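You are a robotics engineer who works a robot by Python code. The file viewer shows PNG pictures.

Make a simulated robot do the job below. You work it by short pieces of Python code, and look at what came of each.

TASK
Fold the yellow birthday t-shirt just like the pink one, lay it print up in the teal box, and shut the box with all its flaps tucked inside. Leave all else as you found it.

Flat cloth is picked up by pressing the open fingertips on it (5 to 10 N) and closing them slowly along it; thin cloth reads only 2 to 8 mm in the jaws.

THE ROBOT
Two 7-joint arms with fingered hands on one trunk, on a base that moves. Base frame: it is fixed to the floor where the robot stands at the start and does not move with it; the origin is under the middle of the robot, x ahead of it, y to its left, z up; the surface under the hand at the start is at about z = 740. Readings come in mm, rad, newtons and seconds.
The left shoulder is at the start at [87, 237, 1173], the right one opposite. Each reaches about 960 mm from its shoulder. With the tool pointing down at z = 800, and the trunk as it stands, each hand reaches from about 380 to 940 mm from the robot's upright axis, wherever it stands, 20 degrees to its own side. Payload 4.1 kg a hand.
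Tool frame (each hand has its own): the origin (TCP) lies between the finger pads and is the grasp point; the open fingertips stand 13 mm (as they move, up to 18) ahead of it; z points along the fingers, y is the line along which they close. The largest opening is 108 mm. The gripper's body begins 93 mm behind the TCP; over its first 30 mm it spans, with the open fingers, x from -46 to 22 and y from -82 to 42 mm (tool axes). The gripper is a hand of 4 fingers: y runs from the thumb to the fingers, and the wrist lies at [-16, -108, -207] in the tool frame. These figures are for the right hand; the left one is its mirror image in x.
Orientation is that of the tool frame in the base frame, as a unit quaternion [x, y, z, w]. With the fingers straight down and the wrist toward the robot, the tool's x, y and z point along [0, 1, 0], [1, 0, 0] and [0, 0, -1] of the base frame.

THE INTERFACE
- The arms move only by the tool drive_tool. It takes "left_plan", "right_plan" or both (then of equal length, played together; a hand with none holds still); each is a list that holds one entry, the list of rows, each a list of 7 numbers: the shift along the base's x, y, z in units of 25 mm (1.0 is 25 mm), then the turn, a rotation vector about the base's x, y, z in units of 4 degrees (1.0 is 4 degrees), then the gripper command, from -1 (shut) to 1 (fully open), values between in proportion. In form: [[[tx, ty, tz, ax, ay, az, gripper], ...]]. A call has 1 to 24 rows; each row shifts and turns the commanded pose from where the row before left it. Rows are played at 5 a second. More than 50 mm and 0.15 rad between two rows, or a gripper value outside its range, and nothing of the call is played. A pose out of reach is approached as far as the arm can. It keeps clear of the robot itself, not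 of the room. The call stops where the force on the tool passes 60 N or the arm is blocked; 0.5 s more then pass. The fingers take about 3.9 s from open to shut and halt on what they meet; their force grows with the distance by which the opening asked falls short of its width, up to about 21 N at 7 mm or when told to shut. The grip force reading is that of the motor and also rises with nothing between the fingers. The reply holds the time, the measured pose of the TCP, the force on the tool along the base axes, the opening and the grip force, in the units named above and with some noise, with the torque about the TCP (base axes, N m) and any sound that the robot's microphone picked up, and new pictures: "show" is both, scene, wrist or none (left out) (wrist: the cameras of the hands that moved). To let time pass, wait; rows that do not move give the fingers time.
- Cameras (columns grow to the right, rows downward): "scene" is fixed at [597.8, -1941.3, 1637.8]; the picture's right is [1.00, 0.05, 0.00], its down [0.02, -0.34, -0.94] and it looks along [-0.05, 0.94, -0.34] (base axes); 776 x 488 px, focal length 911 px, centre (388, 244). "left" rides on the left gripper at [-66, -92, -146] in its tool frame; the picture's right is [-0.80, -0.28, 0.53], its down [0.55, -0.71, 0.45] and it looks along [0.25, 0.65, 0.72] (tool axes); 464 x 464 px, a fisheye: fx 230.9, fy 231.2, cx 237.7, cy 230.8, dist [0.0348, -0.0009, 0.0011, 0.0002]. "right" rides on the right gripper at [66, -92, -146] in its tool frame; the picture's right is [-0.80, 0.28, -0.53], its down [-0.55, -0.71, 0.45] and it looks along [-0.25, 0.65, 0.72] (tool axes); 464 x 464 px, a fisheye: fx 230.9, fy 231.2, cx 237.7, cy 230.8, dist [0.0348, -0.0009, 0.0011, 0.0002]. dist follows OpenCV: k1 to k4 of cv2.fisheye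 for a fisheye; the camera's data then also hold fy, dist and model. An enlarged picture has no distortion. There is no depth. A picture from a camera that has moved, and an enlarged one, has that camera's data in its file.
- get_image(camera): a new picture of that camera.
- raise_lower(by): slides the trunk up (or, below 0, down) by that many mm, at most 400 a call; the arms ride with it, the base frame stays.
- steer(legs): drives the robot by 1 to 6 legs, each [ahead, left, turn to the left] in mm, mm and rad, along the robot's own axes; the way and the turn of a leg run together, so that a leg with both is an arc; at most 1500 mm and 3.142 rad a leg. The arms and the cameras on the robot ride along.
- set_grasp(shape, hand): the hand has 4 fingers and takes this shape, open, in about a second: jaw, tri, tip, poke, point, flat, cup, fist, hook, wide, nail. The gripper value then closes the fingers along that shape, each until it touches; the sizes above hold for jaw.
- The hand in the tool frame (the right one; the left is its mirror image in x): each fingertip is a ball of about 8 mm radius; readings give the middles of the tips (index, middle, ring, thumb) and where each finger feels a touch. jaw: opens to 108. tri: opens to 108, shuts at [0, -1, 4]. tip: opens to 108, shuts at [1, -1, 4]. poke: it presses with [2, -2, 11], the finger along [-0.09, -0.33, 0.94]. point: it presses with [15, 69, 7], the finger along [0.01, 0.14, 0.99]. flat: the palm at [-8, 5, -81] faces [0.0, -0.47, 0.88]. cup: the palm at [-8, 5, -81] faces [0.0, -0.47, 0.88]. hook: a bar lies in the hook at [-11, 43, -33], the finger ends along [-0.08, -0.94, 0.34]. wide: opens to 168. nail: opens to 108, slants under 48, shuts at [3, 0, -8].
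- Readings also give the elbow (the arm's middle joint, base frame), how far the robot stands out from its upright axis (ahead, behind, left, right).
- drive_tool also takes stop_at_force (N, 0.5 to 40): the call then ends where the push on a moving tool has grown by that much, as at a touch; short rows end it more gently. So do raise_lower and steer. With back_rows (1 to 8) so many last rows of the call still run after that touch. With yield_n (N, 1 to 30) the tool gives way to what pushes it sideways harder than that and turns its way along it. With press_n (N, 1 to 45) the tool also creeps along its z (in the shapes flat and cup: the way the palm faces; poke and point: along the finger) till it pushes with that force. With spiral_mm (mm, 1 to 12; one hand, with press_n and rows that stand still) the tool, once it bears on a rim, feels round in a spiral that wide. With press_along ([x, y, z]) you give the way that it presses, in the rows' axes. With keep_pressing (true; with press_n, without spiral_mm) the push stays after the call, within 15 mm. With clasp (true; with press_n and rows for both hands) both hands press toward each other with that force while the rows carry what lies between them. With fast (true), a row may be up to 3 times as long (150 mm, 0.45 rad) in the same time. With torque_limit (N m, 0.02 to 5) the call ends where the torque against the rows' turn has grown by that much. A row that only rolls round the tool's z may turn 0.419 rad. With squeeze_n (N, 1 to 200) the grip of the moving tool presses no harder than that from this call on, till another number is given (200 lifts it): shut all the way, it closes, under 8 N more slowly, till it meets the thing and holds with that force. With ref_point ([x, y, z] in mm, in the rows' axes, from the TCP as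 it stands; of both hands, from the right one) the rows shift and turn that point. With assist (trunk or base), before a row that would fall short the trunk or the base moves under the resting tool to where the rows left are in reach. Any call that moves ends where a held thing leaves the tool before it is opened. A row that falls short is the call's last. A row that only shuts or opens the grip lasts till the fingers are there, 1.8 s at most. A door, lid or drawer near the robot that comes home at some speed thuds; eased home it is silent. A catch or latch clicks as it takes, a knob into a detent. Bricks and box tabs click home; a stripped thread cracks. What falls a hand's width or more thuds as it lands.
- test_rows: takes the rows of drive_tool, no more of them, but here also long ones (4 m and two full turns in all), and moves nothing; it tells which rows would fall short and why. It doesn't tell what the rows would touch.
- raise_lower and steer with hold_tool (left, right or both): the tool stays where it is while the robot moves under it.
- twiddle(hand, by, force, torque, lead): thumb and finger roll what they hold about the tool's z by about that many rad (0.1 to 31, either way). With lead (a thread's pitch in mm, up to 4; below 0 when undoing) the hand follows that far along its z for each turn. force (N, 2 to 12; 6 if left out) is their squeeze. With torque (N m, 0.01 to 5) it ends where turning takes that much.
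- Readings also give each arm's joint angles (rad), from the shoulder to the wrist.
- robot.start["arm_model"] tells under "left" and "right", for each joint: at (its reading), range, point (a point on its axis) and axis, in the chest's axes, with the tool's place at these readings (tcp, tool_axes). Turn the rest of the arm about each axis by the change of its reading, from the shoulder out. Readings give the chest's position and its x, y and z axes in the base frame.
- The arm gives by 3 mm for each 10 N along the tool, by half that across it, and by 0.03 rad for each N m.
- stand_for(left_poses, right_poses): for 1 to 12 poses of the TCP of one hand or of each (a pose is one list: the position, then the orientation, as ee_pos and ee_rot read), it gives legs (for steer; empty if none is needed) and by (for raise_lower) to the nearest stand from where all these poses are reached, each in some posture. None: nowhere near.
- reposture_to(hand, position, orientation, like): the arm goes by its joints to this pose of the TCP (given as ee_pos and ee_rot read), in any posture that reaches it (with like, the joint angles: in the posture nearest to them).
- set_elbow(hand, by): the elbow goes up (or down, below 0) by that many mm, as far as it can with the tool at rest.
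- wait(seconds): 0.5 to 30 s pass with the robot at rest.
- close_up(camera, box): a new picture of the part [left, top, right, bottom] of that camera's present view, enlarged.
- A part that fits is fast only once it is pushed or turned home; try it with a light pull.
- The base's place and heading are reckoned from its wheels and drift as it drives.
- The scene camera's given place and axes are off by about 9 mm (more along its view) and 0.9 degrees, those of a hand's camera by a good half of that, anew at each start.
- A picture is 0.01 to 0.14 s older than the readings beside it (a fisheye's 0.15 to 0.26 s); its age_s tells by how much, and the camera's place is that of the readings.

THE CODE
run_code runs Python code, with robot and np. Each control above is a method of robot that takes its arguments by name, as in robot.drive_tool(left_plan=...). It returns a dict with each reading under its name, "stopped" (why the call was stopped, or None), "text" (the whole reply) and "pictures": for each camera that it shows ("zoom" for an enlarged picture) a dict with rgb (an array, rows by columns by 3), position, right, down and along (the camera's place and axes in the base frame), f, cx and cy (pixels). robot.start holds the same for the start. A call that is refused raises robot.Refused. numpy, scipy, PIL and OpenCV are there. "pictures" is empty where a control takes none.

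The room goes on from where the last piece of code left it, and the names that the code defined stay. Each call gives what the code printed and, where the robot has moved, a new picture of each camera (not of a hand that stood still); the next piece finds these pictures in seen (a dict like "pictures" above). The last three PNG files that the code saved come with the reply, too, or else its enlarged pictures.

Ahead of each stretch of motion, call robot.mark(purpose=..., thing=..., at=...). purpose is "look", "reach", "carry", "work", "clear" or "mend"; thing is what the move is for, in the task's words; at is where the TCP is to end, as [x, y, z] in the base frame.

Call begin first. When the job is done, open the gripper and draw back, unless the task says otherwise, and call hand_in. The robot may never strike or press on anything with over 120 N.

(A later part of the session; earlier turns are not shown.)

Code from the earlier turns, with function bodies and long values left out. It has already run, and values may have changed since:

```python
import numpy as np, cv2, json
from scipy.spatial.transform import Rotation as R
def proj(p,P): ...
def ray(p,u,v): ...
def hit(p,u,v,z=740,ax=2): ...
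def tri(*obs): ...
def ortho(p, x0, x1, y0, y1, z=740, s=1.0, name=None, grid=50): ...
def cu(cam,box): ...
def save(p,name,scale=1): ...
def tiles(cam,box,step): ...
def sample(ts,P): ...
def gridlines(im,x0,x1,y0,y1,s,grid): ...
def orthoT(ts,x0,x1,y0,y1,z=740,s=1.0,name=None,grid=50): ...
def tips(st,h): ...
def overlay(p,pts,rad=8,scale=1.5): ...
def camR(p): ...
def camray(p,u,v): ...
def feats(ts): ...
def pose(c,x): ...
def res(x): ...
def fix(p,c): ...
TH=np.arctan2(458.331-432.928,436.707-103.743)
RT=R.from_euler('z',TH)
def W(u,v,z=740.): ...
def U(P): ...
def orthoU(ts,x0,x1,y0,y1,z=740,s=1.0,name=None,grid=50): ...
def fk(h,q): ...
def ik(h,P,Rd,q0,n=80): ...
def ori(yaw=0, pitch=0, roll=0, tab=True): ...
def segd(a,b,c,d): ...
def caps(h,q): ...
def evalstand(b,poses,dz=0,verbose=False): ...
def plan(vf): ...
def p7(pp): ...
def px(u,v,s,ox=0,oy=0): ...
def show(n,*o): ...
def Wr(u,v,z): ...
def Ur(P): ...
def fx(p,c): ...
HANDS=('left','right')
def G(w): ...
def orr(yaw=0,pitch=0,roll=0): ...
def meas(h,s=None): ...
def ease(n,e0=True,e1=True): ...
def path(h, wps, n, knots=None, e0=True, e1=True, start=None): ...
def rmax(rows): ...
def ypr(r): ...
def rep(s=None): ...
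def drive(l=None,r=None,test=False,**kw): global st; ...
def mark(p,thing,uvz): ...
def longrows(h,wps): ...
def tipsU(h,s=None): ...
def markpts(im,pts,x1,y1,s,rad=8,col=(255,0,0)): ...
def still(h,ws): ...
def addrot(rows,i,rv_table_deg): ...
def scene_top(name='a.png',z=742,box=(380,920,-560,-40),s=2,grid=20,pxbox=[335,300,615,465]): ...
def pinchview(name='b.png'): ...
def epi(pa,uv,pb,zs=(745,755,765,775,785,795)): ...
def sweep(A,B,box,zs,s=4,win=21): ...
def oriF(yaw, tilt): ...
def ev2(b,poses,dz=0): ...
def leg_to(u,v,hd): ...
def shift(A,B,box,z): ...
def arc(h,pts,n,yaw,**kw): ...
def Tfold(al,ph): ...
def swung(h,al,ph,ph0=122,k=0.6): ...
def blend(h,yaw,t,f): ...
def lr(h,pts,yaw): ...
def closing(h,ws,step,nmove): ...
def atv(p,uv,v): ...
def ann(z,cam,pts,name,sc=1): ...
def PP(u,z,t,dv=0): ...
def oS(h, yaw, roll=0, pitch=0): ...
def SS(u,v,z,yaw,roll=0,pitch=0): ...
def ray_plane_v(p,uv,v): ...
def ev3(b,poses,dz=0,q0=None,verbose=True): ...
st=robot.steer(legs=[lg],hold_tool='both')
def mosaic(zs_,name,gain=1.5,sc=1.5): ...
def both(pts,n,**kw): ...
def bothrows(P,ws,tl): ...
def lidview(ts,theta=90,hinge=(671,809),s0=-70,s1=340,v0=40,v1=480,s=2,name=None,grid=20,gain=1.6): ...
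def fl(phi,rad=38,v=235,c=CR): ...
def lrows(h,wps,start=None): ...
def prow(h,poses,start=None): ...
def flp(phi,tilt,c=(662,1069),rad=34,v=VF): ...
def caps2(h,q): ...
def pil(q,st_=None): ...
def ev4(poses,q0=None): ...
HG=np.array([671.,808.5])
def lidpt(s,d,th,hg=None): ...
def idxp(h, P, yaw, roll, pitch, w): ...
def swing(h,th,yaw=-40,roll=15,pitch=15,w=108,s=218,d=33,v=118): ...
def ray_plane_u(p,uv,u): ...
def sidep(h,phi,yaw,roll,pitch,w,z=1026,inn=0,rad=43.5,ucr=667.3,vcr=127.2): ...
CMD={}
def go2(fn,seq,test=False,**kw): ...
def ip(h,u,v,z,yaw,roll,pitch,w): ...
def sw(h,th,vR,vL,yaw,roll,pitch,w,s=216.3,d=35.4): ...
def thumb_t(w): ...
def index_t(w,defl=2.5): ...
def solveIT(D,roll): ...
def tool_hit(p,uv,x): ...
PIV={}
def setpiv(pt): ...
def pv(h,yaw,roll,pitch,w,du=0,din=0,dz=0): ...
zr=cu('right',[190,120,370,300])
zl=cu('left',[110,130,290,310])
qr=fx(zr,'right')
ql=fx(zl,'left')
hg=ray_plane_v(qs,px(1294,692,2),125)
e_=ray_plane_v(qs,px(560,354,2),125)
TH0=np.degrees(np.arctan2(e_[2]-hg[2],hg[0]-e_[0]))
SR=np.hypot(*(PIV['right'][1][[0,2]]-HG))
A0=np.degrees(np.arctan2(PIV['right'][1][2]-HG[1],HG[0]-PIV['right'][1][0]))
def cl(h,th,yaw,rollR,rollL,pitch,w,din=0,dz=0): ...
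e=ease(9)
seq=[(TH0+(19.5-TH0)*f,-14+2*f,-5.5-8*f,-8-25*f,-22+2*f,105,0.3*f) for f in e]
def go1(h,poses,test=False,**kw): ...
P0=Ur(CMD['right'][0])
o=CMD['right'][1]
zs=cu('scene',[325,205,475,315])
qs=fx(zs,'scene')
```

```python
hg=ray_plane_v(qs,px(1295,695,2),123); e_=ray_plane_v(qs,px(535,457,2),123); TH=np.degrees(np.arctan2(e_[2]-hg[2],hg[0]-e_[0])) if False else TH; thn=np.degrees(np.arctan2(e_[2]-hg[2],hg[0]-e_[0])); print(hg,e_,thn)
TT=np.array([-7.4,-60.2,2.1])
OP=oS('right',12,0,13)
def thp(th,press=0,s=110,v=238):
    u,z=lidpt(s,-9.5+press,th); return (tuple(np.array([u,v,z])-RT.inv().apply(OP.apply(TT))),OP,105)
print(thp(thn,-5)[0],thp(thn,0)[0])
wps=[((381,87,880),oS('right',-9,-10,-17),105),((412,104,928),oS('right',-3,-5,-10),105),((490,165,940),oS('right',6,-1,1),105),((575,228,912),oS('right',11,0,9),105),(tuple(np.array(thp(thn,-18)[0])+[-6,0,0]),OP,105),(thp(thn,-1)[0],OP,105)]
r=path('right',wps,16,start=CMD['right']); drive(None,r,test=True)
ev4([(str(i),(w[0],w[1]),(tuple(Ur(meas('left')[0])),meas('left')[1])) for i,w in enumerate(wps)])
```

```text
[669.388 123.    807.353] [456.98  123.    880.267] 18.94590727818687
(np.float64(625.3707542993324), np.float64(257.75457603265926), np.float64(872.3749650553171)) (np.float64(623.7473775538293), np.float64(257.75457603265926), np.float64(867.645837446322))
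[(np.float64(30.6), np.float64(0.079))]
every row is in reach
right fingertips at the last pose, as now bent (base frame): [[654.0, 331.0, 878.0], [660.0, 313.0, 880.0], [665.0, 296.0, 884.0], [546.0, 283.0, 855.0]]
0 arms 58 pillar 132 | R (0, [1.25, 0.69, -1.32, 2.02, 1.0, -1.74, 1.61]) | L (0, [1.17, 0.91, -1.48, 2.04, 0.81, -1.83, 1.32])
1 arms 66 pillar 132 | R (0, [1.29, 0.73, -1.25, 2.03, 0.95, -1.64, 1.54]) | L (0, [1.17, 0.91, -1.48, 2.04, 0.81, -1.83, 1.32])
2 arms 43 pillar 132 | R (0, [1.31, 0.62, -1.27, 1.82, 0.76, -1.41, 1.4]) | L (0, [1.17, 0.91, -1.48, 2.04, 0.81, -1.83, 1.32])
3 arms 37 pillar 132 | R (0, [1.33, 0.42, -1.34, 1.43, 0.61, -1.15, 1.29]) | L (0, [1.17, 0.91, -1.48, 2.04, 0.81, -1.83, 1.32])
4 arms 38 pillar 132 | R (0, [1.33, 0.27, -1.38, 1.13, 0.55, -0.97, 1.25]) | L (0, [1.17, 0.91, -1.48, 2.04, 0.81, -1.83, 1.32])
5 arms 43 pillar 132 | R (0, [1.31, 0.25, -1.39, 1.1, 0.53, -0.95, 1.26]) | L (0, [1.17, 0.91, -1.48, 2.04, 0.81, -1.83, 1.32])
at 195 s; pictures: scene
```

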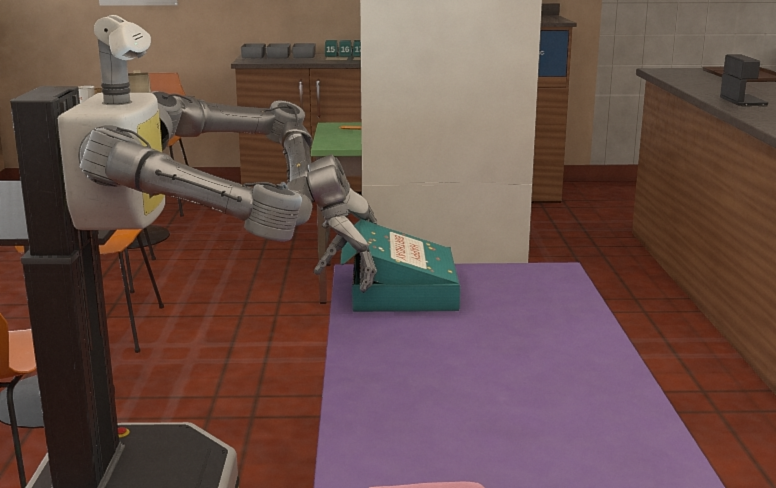

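```python
st0=(Wr(*thp(thn,-1)[0]),OP)
r2=prow('right',[thp(18.7,0.5),thp(18.3,2),thp(17.9,3)],st0)
drive(None,r+r2); CMD['right']=(Wr(*thp(17.9,3)[0]),OP); print(np.round(tipsU('right')), np.round(Ur(meas('right')[0])-Ur(CMD['right'][0]),1))
zs=cu('scene',[325,205,475,315]); qs=fx(zs,'scene'); save(qs,'a.png',2)
```

```text
t 199.1 stopped: None
left [384.1 440.8 844.9] ypr [ 10.4 -13.3  35.9] F [-0.5 -1.4 -0.7] w 103.8 gf 0.0 q [1.173, 0.915, -1.477, 2.059, 0.808, -1.84, 1.325] elb [ 200.  628. 1114.]
   tips [[-8.8, 55.5, 5.7], [9.7, 60.1, 4.1], [27.9, 61.0, 0.9], [7.1, -59.8, 1.5]]
right [621.7 258.1 864.8] ypr [12.1 12.2 -2.5] F [2.8 1.7 5. ] w 107.0 gf 0.1 q [1.311, 0.26, -1.393, 1.131, 0.525, -0.97, 1.269] elb [ 263.  -49. 1077.]
   tips [[9.1, 59.8, 4.2], [-10.2, 60.0, 3.8], [-28.2, 60.9, 1.2], [-6.9, -58.7, 3.8]]
   right_touch [None, None, None, [-3.8, -67.0, 8.1]]
   right joints allow a turn about the tool's z of [0.698, -0.698]
[[678. 279. 873.]
 [682. 260. 874.]
 [686. 243. 878.]
 [568. 239. 849.]] [-0.3  0.3  1.9]
at 199 s; pictures: scene, right, a.png
```

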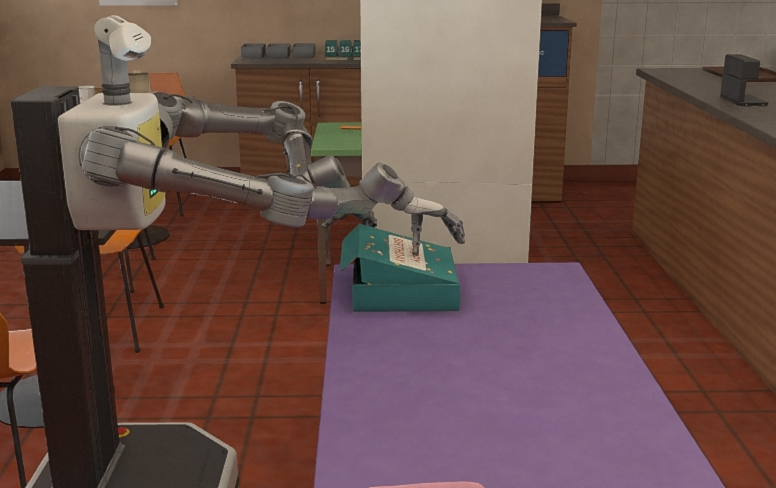

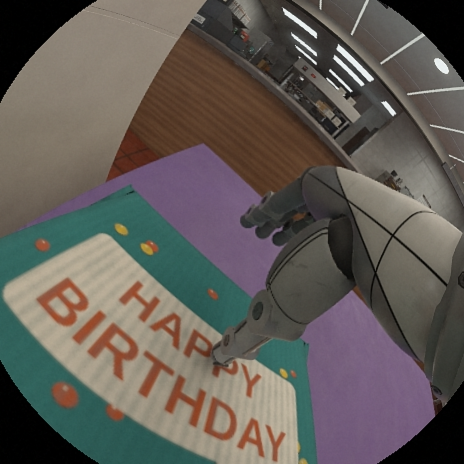

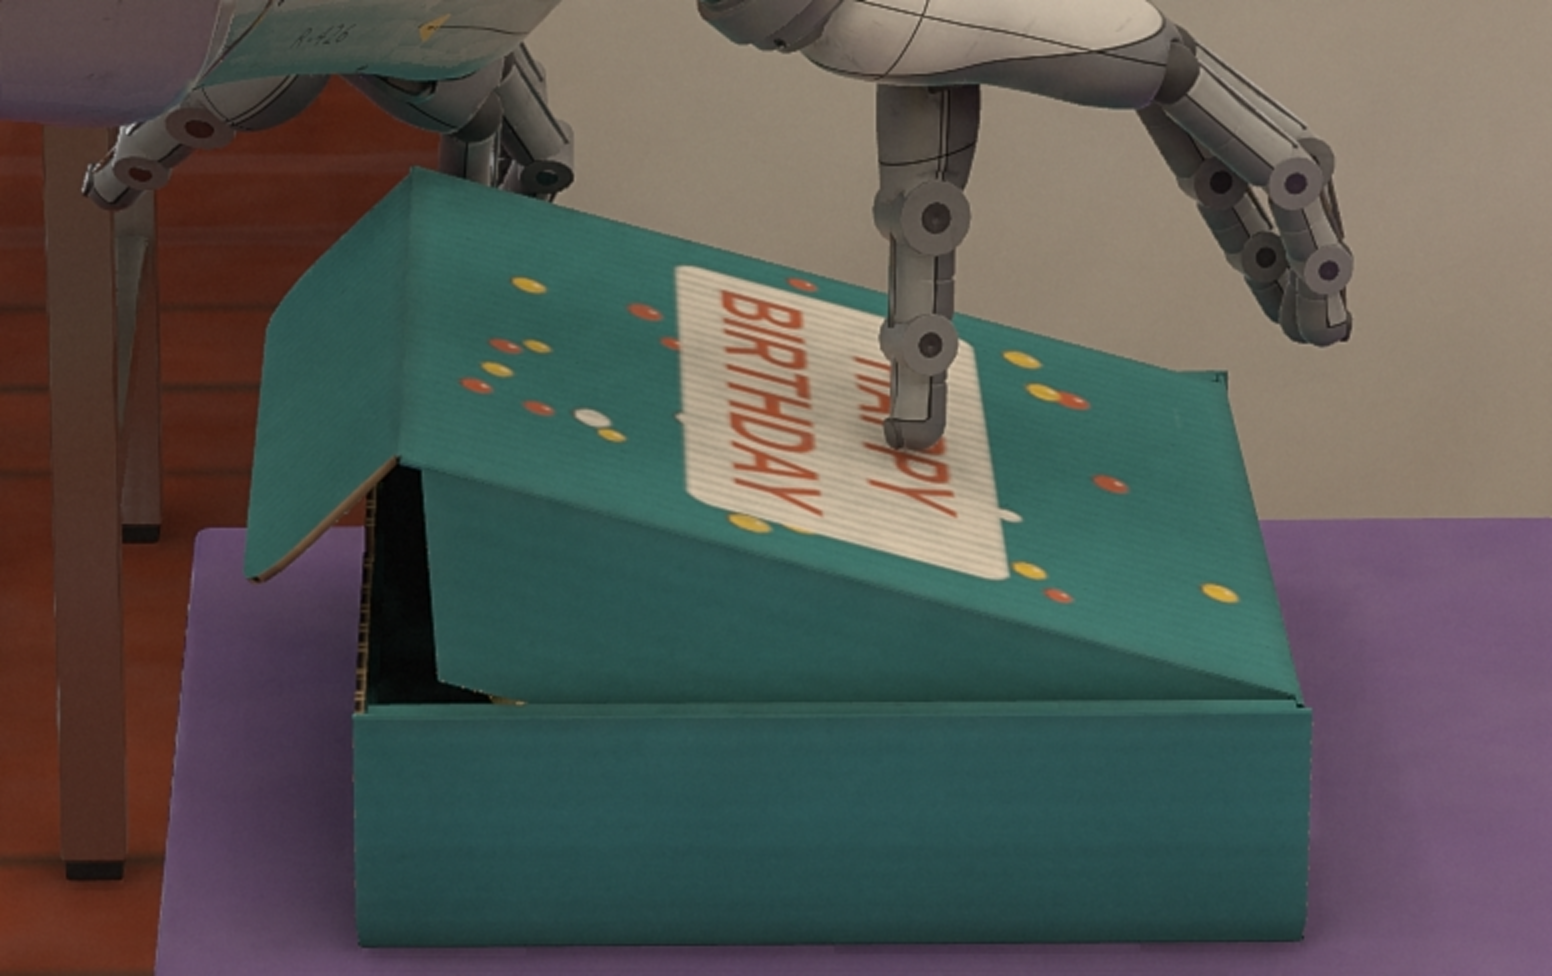

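```python
z2=cu('scene',[335,245,385,295]); q2=fx(z2,'scene'); save(q2,'a.png',2)
hg=ray_plane_v(qs,px(1295,696,2),123); c=ray_plane_v(qs,px(398,460,2),124); thn=np.degrees(np.arctan2(c[2]-hg[2],hg[0]-c[0])); print(hg,c,thn,np.linalg.norm(c-hg))
print('flap',ray_plane_v(qs,px(300,550,2),127.5),ray_plane_v(qs,px(250,578,2),146),'wall top',ray_plane_v(qs,px(361,709,2),115),ray_plane_v(qs,px(371,490,2),310),'bot',ray_plane_v(qs,px(360,945,2),111),ray_plane_v(qs,px(1303,939,2),111))
pl=fx(cu('left',[150,0,464,330]),'left'); save(pl,'b.png',2)
```

```text
[669.395 123.    807.052] [419.083 124.    879.399] 16.120640752899796 260.5590494296882
flap [391.482 127.5   851.822] [376.855 146.    836.709] wall top [408.006 115.    809.088] [408.605 310.    803.123] bot [406.83  111.    739.532] [672.133 111.    738.311]
at 199 s; pictures: a.png, b.png
```

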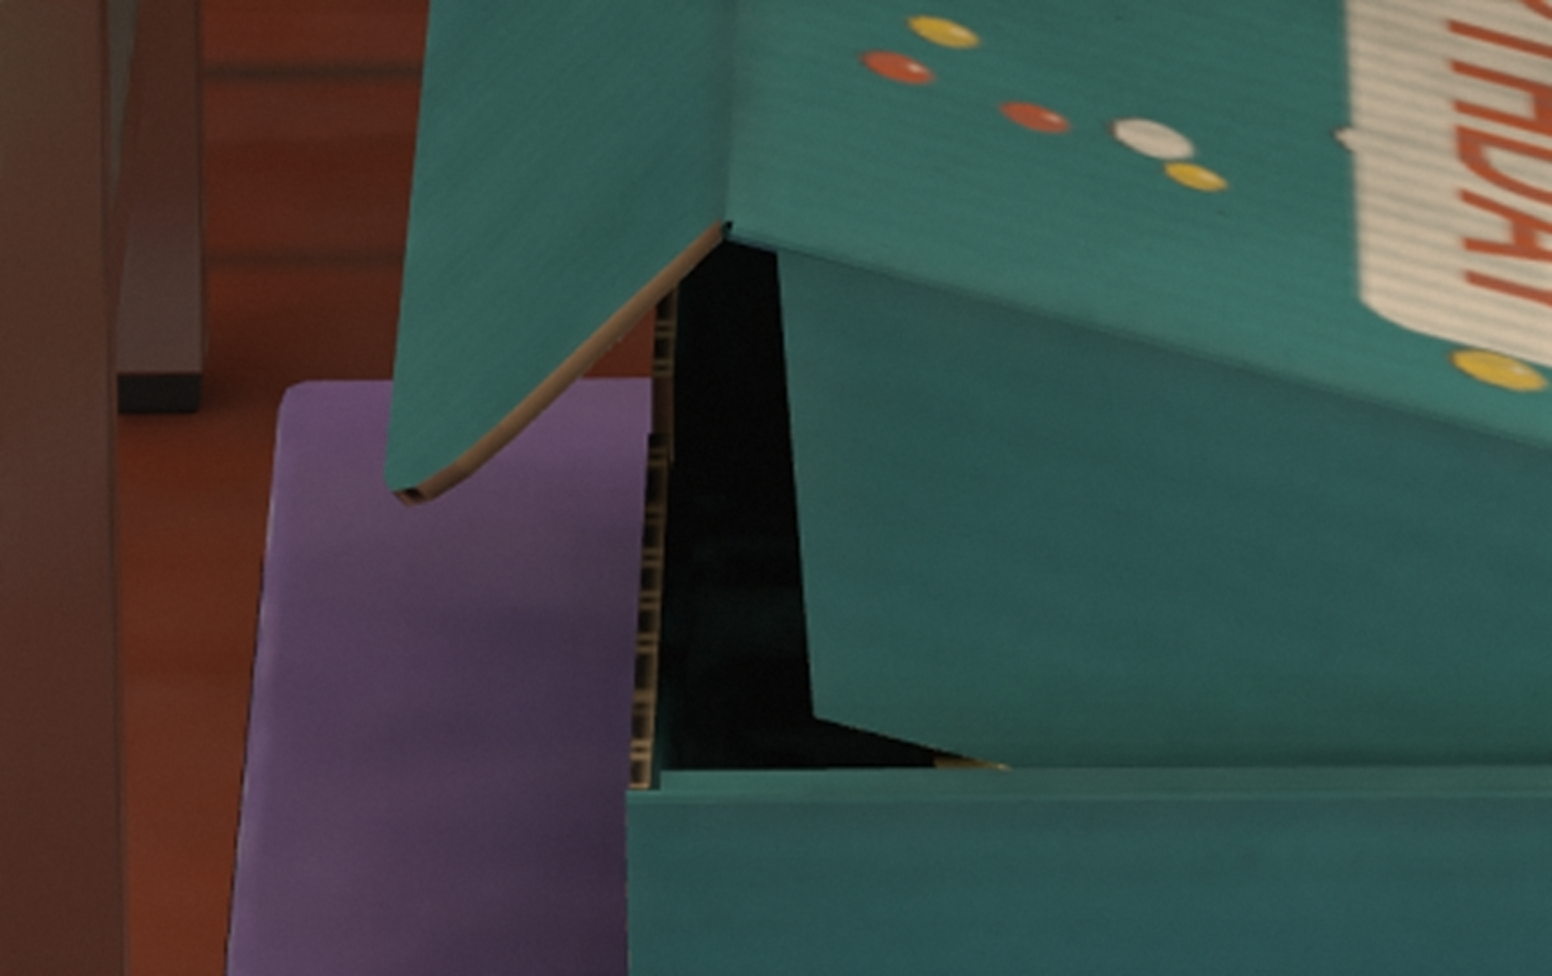

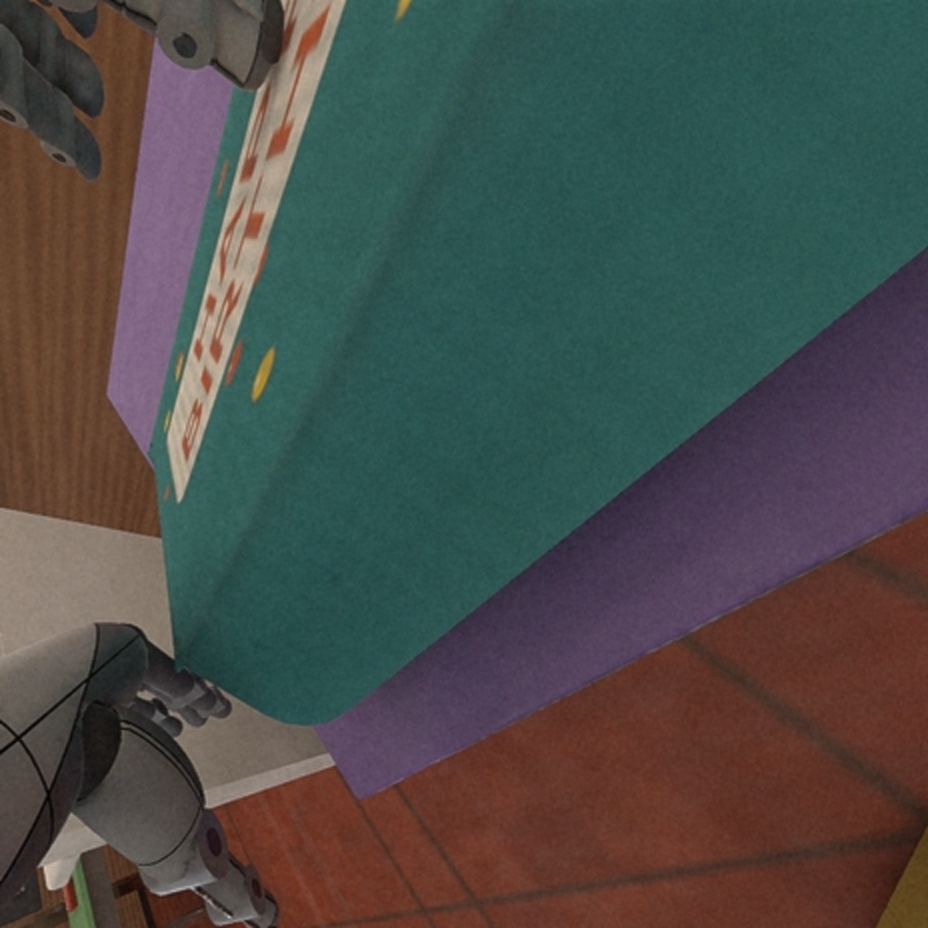

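```python
OF=oS('left',0,0,38); FT=np.array([0,8,4.])
def fp(u,z,v=255): return (tuple(np.array([u,v,z])-RT.inv().apply(OF.apply(FT))),OF,None)
def fpa(ang,r=46,c=(418.3,879.4),gap=10):
    a=np.radians(ang); return fp(c[0]-r*np.cos(a)-gap*np.sin(a),c[1]-r*np.sin(a)+gap*np.cos(a))
print(fpa(45,gap=14)[0],fpa(88)[0],G(0))
wps=[((362,438,868),oS('left',-9,-22,-3),85),((338,385,886),oS('left',-5,-10,15),52),((338,302,880),oS('left',-1,-2,31),20),((352,260,867),OF,0),(fpa(45,gap=15)[0],OF,0)]
l=path('left',wps,19,start=CMD['left'])
for i,row in enumerate(l): row[6]=max(-1,G(105-5.6*(i+1)))
drive(l,None,test=True)
Rn=(tuple(Ur(meas('right')[0])),meas('right')[1])
ev4([(str(i),Rn,(w[0],w[1])) for i,w in enumerate(wps)]+[('end',Rn,fpa(88)[:2])])
```

```text
(np.float64(367.10686119865073), np.float64(255.0), np.float64(854.999334213852)) (np.float64(397.93398295133755), np.float64(255.0), np.float64(832.0037681359681)) -1.0
[(np.float64(22.5), np.float64(0.071))]
every row is in reach
left fingertips at the last pose, as now bent (base frame): [[392.0, 280.0, 885.0], [393.0, 298.0, 890.0], [391.0, 316.0, 893.0], [298.0, 288.0, 817.0]]
0 arms 91 pillar 175 | R (0, [1.31, 0.25, -1.39, 1.11, 0.53, -0.95, 1.26]) | L (0, [1.08, 1.07, -1.45, 2.3, 0.55, -1.74, 1.54])
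1 arms 101 pillar 202 | R (0, [1.31, 0.25, -1.39, 1.11, 0.53, -0.95, 1.26]) | L (0, [0.97, 1.07, -1.49, 2.47, 0.12, -1.71, 1.73])
2 arms 69 pillar 186 | R (0, [1.31, 0.25, -1.39, 1.11, 0.53, -0.95, 1.26]) | L (0, [0.91, 0.88, -1.62, 2.37, -0.32, -1.73, 1.81])
3 arms 53 pillar 174 | R (0, [1.31, 0.25, -1.39, 1.11, 0.53, -0.95, 1.26]) | L (0, [0.9, 0.76, -1.67, 2.23, -0.47, -1.72, 1.85])
4 arms 43 pillar 171 | R (0, [1.31, 0.25, -1.39, 1.11, 0.53, -0.95, 1.26]) | L (0, [0.91, 0.74, -1.66, 2.17, -0.46, -1.68, 1.87])
end arms 32 pillar 169 | R (0, [1.31, 0.25, -1.39, 1.11, 0.53, -0.95, 1.26]) | L (0, [0.91, 0.73, -1.66, 2.05, -0.45, -1.58, 1.91])
at 199 s; pictures: scene
```

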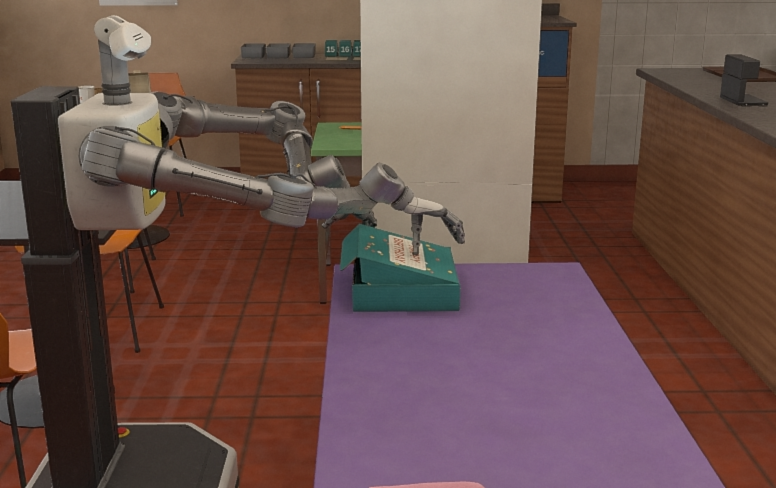

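```python
p,r_=CMD['left']; mins=[]
def segdist2(P,a,b):
    a,b=np.array(a),np.array(b); t=np.clip((P-a)@(b-a)/((b-a)@(b-a)),0,1); return np.linalg.norm(P-a-t*(b-a))
for i,row in enumerate(l):
    p=p+np.array(row[:3])*25; r_=R.from_rotvec(np.radians(np.array(row[3:6])*4))*r_; w=max(0,105-5.5*(i+1-1.2))
    d=[]
    for t in ([-9,8.4+.49*w,4],[28,8.4+.49*w,0],[3,-8.6-.49*w,3],[-9,30+.25*w,-43],[-9,30,-85]):
        P=Ur(p+r_.apply(t)); q=P[[0,2]]
        d.append(np.hypot(min(segdist2(q,(419,879.4),(374.5,835)),segdist2(q,(419,879.4),(669,808)),segdist2(q,(406,809),(669,809))),max(0,P[1]-404)))
    mins.append(round(min(d)-8))
print(mins)
if min(mins[1:-1])>=3:
    mark('reach','teal box front flap',fpa(45,gap=15)[0])
    drive(l,None); CMD['left']=(Wr(*fpa(45,gap=15)[0]),OF); print(np.round(tipsU('left')))
    z2=cu('scene',[315,235,385,305]); q2=fx(z2,'scene'); save(q2,'a.png',2)
```

```text
[9, 9, 11, 14, 19, 24, 18, 16, 21, 29, 33, 36, 39, 40, 40, 37, 28, 16, 7]
t 203.3 stopped: None
left [366.1 255.1 855.7] ypr [ 0.  38.2  0.2] F [-0.7  0.5 -2.3] w 0.0 gf 15.6 q [0.887, 0.738, -1.649, 2.178, -0.476, -1.684, 1.845] elb [168. 602. 992.]
   tips [[-8.7, 4.4, 4.8], [10.4, 5.0, 4.4], [27.0, 4.2, 1.2], [-1.1, -7.0, 4.2]]
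right [621.5 257.8 864.2] ypr [12.1 12.2 -2.5] F [1.4 1.3 4.1] w 105.0 gf 0.2 q [1.309, 0.258, -1.393, 1.127, 0.525, -0.967, 1.271] elb [ 262.  -48. 1077.]
   tips [[9.1, 59.8, 4.2], [-10.2, 60.0, 3.8], [-28.2, 60.9, 1.2], [-7.2, -58.3, 2.6]]
   right_touch [None, None, None, [-3.5, -66.5, 8.9]]
   left joints allow a turn about the tool's z of [4.014, -1.396]
[[373. 246. 855.]
 [373. 266. 855.]
 [370. 282. 857.]
 [363. 254. 848.]]
at 203 s; pictures: scene, left, a.png
```

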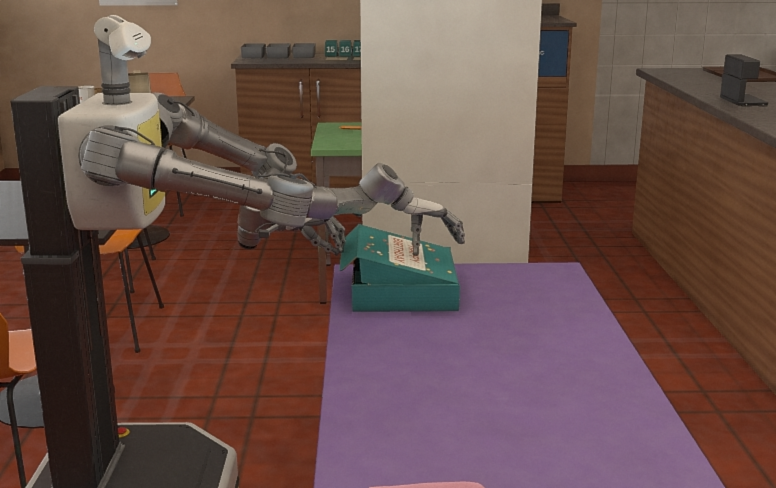

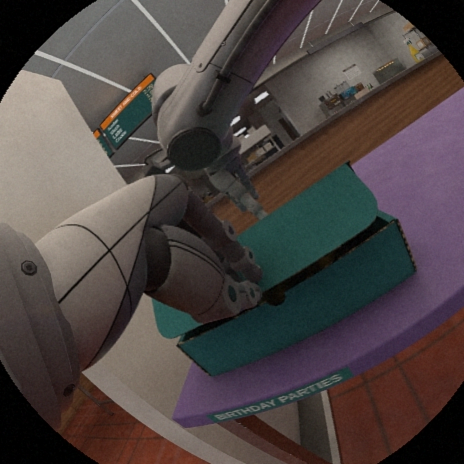

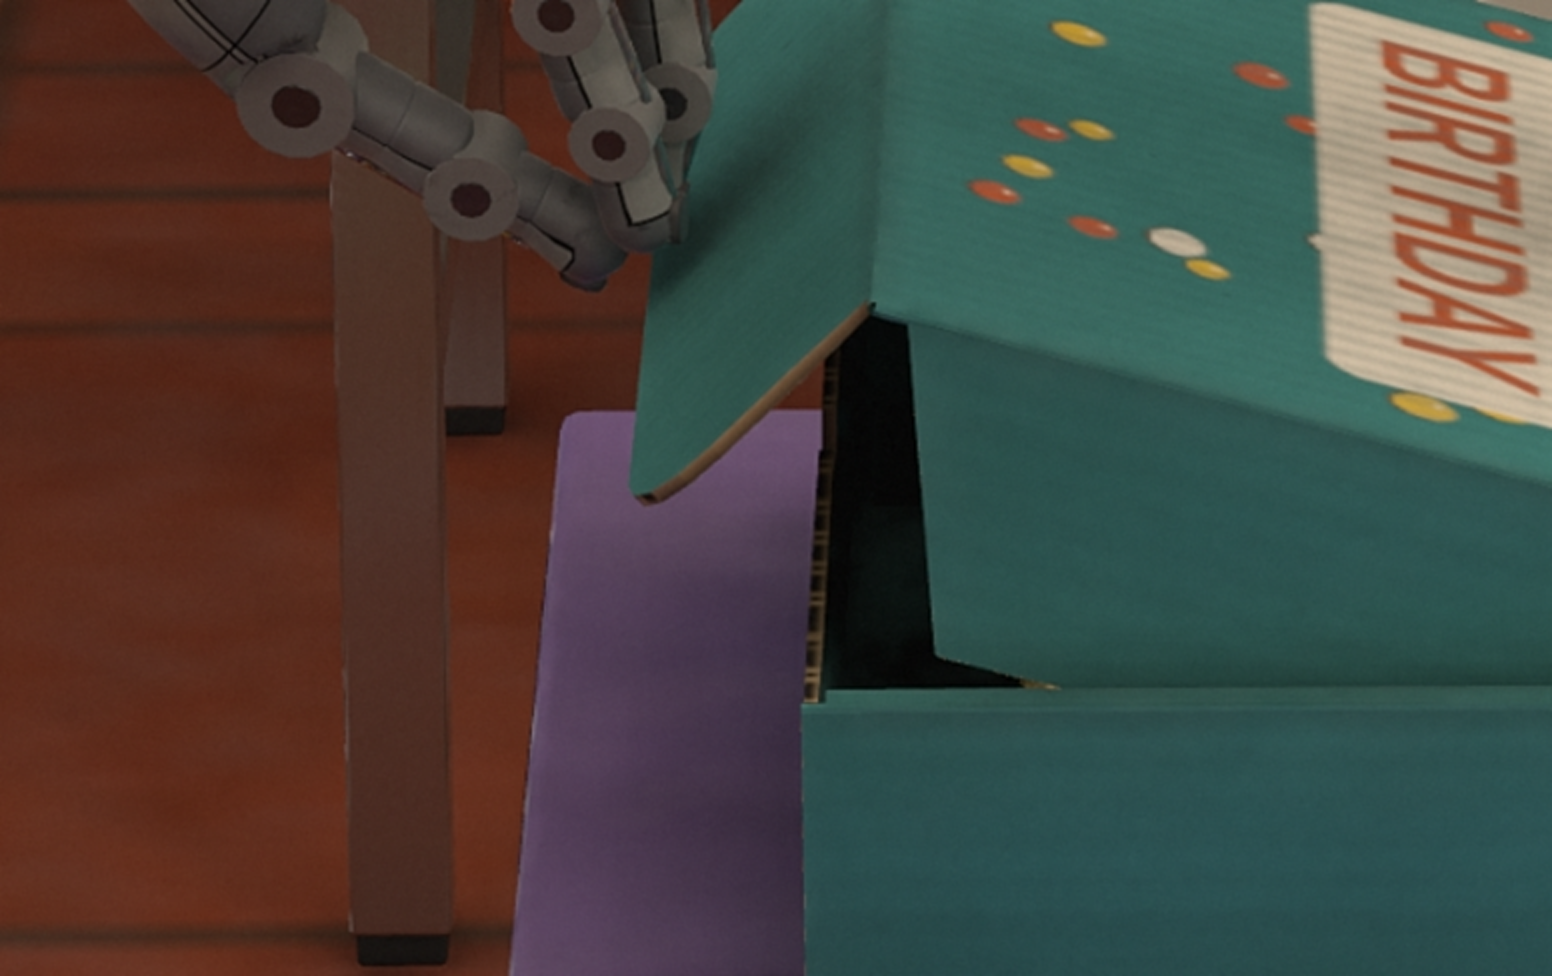

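```python
FT=np.array([0,4.6,4.6])
mark('work','teal box front flap',fpa(88)[0])
seq=[fpa(45,gap=13.5),fpa(46,gap=10.5),fpa(51),fpa(58),fpa(66),fpa(74),fpa(81),fpa(86),fpa(89)]
go1('left',seq)
z2=cu('scene',[315,235,385,305]); q2=fx(z2,'scene'); save(q2,'a.png',2)
zl=cu('left',[140,150,430,400]); save(zl,'b.png',2)
```

```text
t 205.6 stopped: None
left [400.4 255.2 835.4] ypr [ 0.  38.2  0.2] F [-0.7  0.7 -1.2] w 0.0 gf 2.6 q [0.895, 0.731, -1.635, 2.056, -0.459, -1.576, 1.89] elb [171. 599. 994.]
   tips [[-9.0, 4.4, 3.6], [9.7, 1.9, 3.5], [27.0, 4.2, 1.2], [-0.4, -7.1, 2.3]]
right [621.3 257.7 863.5] ypr [12.1 12.3 -2.5] F [0.8 1.5 2.1] w 102.4 gf 0.0 q [1.307, 0.258, -1.395, 1.127, 0.518, -0.965, 1.274] elb [ 262.  -49. 1076.]
   tips [[9.1, 59.8, 4.2], [-10.2, 60.0, 3.8], [-28.2, 60.9, 1.2], [-7.4, -56.0, 3.2]]
   right_touch [None, None, None, [-3.1, -64.3, 10.0]]
   left joints allow a turn about the tool's z of [2.967, -1.396]
left dev [-0.6  0.2  1. ] tipsU [[406.0, 246.0, 835.0], [404.0, 265.0, 834.0], [404.0, 282.0, 837.0], [396.0, 255.0, 829.0]]
at 206 s; pictures: scene, left, a.png, b.png
```

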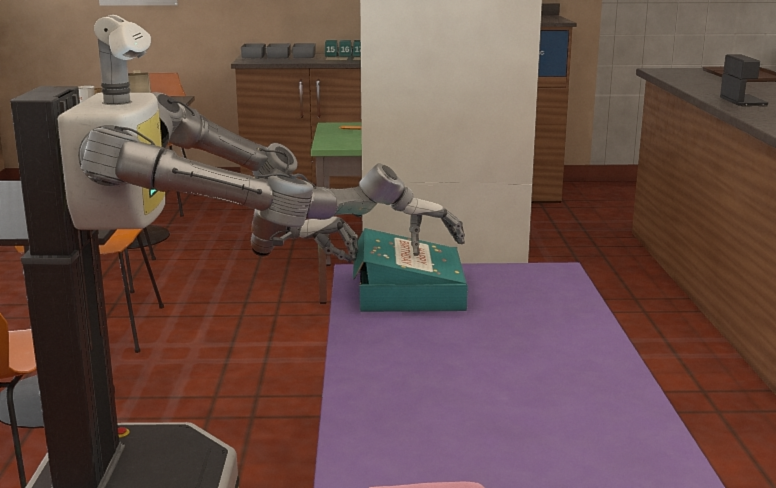

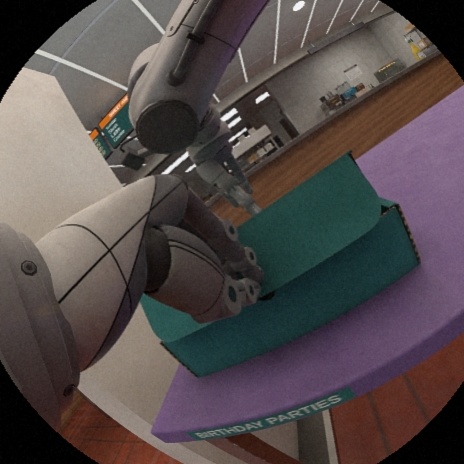

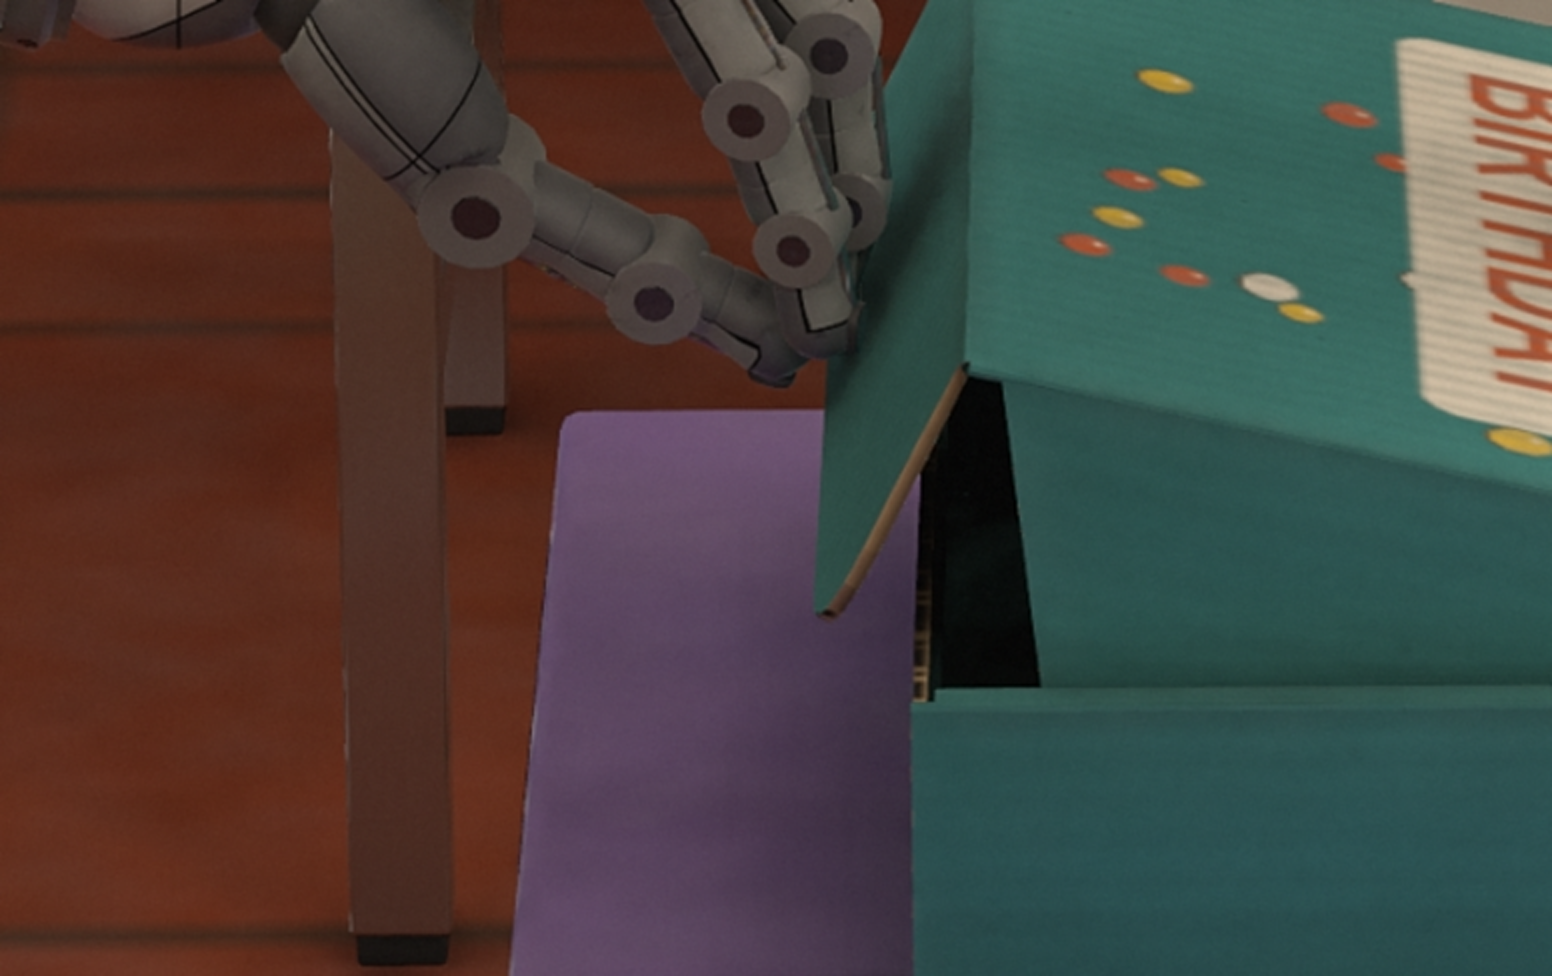

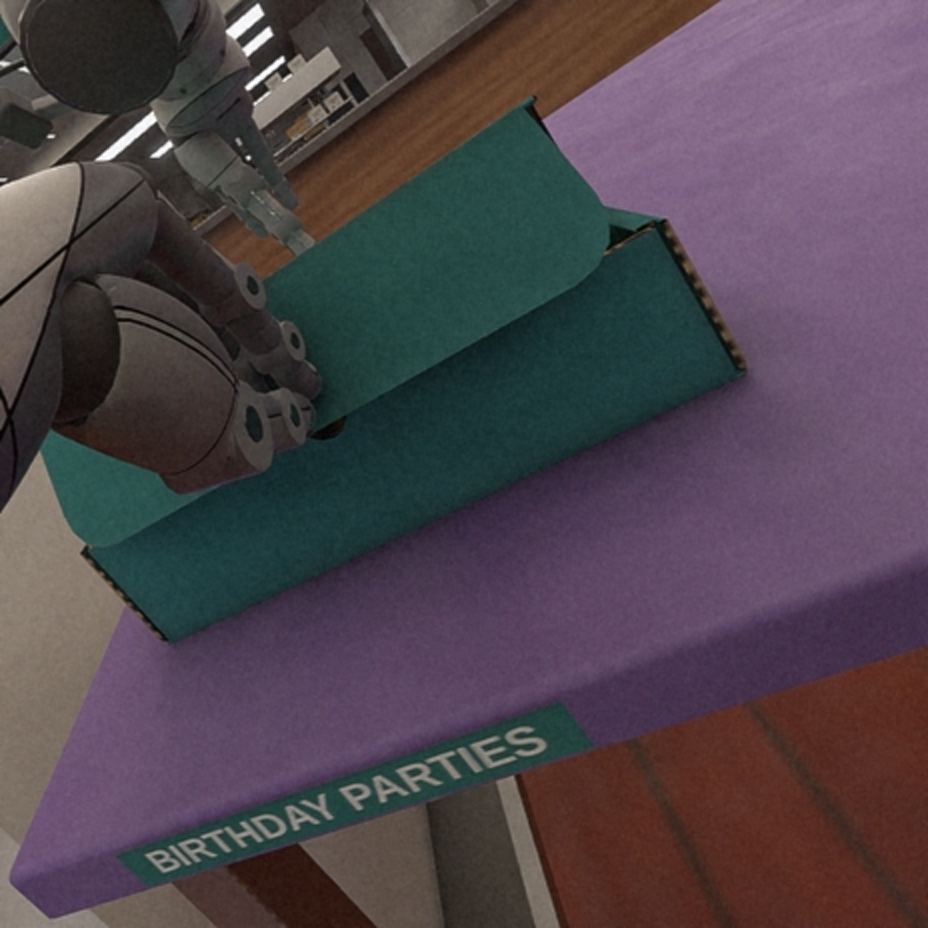

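```python
def state(q2,cpx,fpx,wpx,bpx):
    c=ray_plane_v(q2,px(*cpx,2),124); f=ray_plane_v(q2,px(*fpx,2),127.5); w=ray_plane_v(q2,px(*wpx,2),115); b=ray_plane_v(q2,px(*bpx,2),111)
    c2=ray_plane_v(q2,px(cpx[0]-3,cpx[1]+2,2),127.5)
    print('crease',np.round(c,1),'theta',round(np.degrees(np.arcsin((c[2]-807.2)/260.6)),1),'flap ang',round(np.degrees(np.arctan2(c2[2]-f[2],c2[0]-f[0])),1),'wall top',np.round(w,1),'front face',np.round(b,1))
state(q2,(967,369),(872,550),(922,698),(912,900))
ql=fx(zl,'left'); print('front bottom corners',U(hit(ql,*px(746,373,2),739)),U(hit(ql,*px(165,641,2),739)))
zs=cu('scene',[325,205,475,315]); qs=fx(zs,'scene'); save(qs,'a.png',2)
```

```text
crease [434.5 124.  867.1] theta 13.3 flap ang 63.7 wall top [426.  115.  808.4] front face [423.8 111.  771.4]
front bottom corners [426.61  110.931 739.   ] [431.173 405.518 739.   ]
at 206 s; pictures: a.png
```

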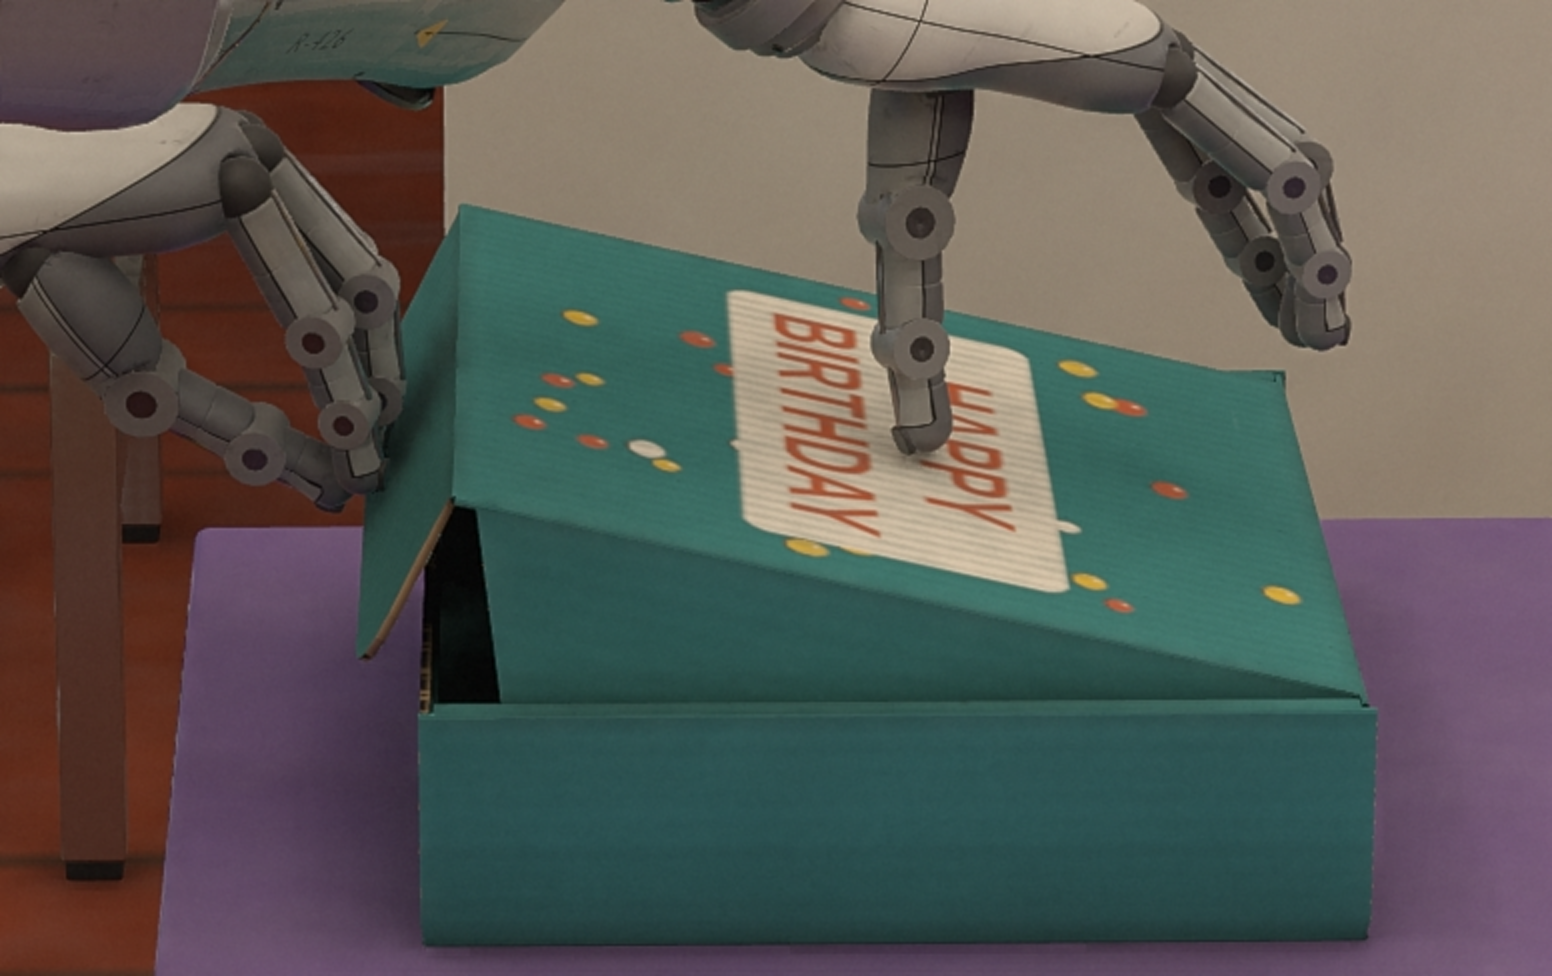

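```python
P0=Ur(CMD['left'][0]); print(P0)
mark('mend','teal box front flap',tuple(P0+[21,0,6]))
go1('left',[(tuple(P0+d),OF,None) for d in ([0.7,0,1.5],[2.5,0,3.2],[5,0,4.3],[7,0,4.8],[8,0,5])])
z2=cu('scene',[315,235,385,305]); q2=fx(z2,'scene'); save(q2,'a.png',2)
```

```text
[401.042 255.    834.374]
t 207.1 stopped: None
left [408.  255.  840.4] ypr [ 0.  38.2  0.2] F [-1.4  0.  -1.5] w 0.0 gf 2.6 q [0.918, 0.737, -1.637, 2.053, -0.436, -1.567, 1.895] elb [ 176.  599. 1001.]
   tips [[-8.8, 3.2, 3.8], [9.7, 1.9, 3.5], [27.0, 4.2, 1.2], [-1.6, -7.0, 2.7]]
right [621.2 257.7 863.7] ypr [12.1 12.3 -2.5] F [0.5 1.4 2.7] w 100.3 gf 0.1 q [1.309, 0.26, -1.395, 1.129, 0.522, -0.967, 1.272] elb [ 262.  -49. 1076.]
   tips [[9.1, 59.8, 4.2], [-10.2, 60.0, 3.8], [-28.2, 60.9, 1.2], [-6.8, -56.3, 1.6]]
   right_touch [None, None, None, [-2.9, -62.5, 9.7]]
   left joints allow a turn about the tool's z of [2.793, -1.222]
left dev [-1.  0.  1.] tipsU [[413.0, 246.0, 839.0], [412.0, 265.0, 839.0], [412.0, 282.0, 842.0], [404.0, 253.0, 834.0]]
at 207 s; pictures: scene, left, a.png
```

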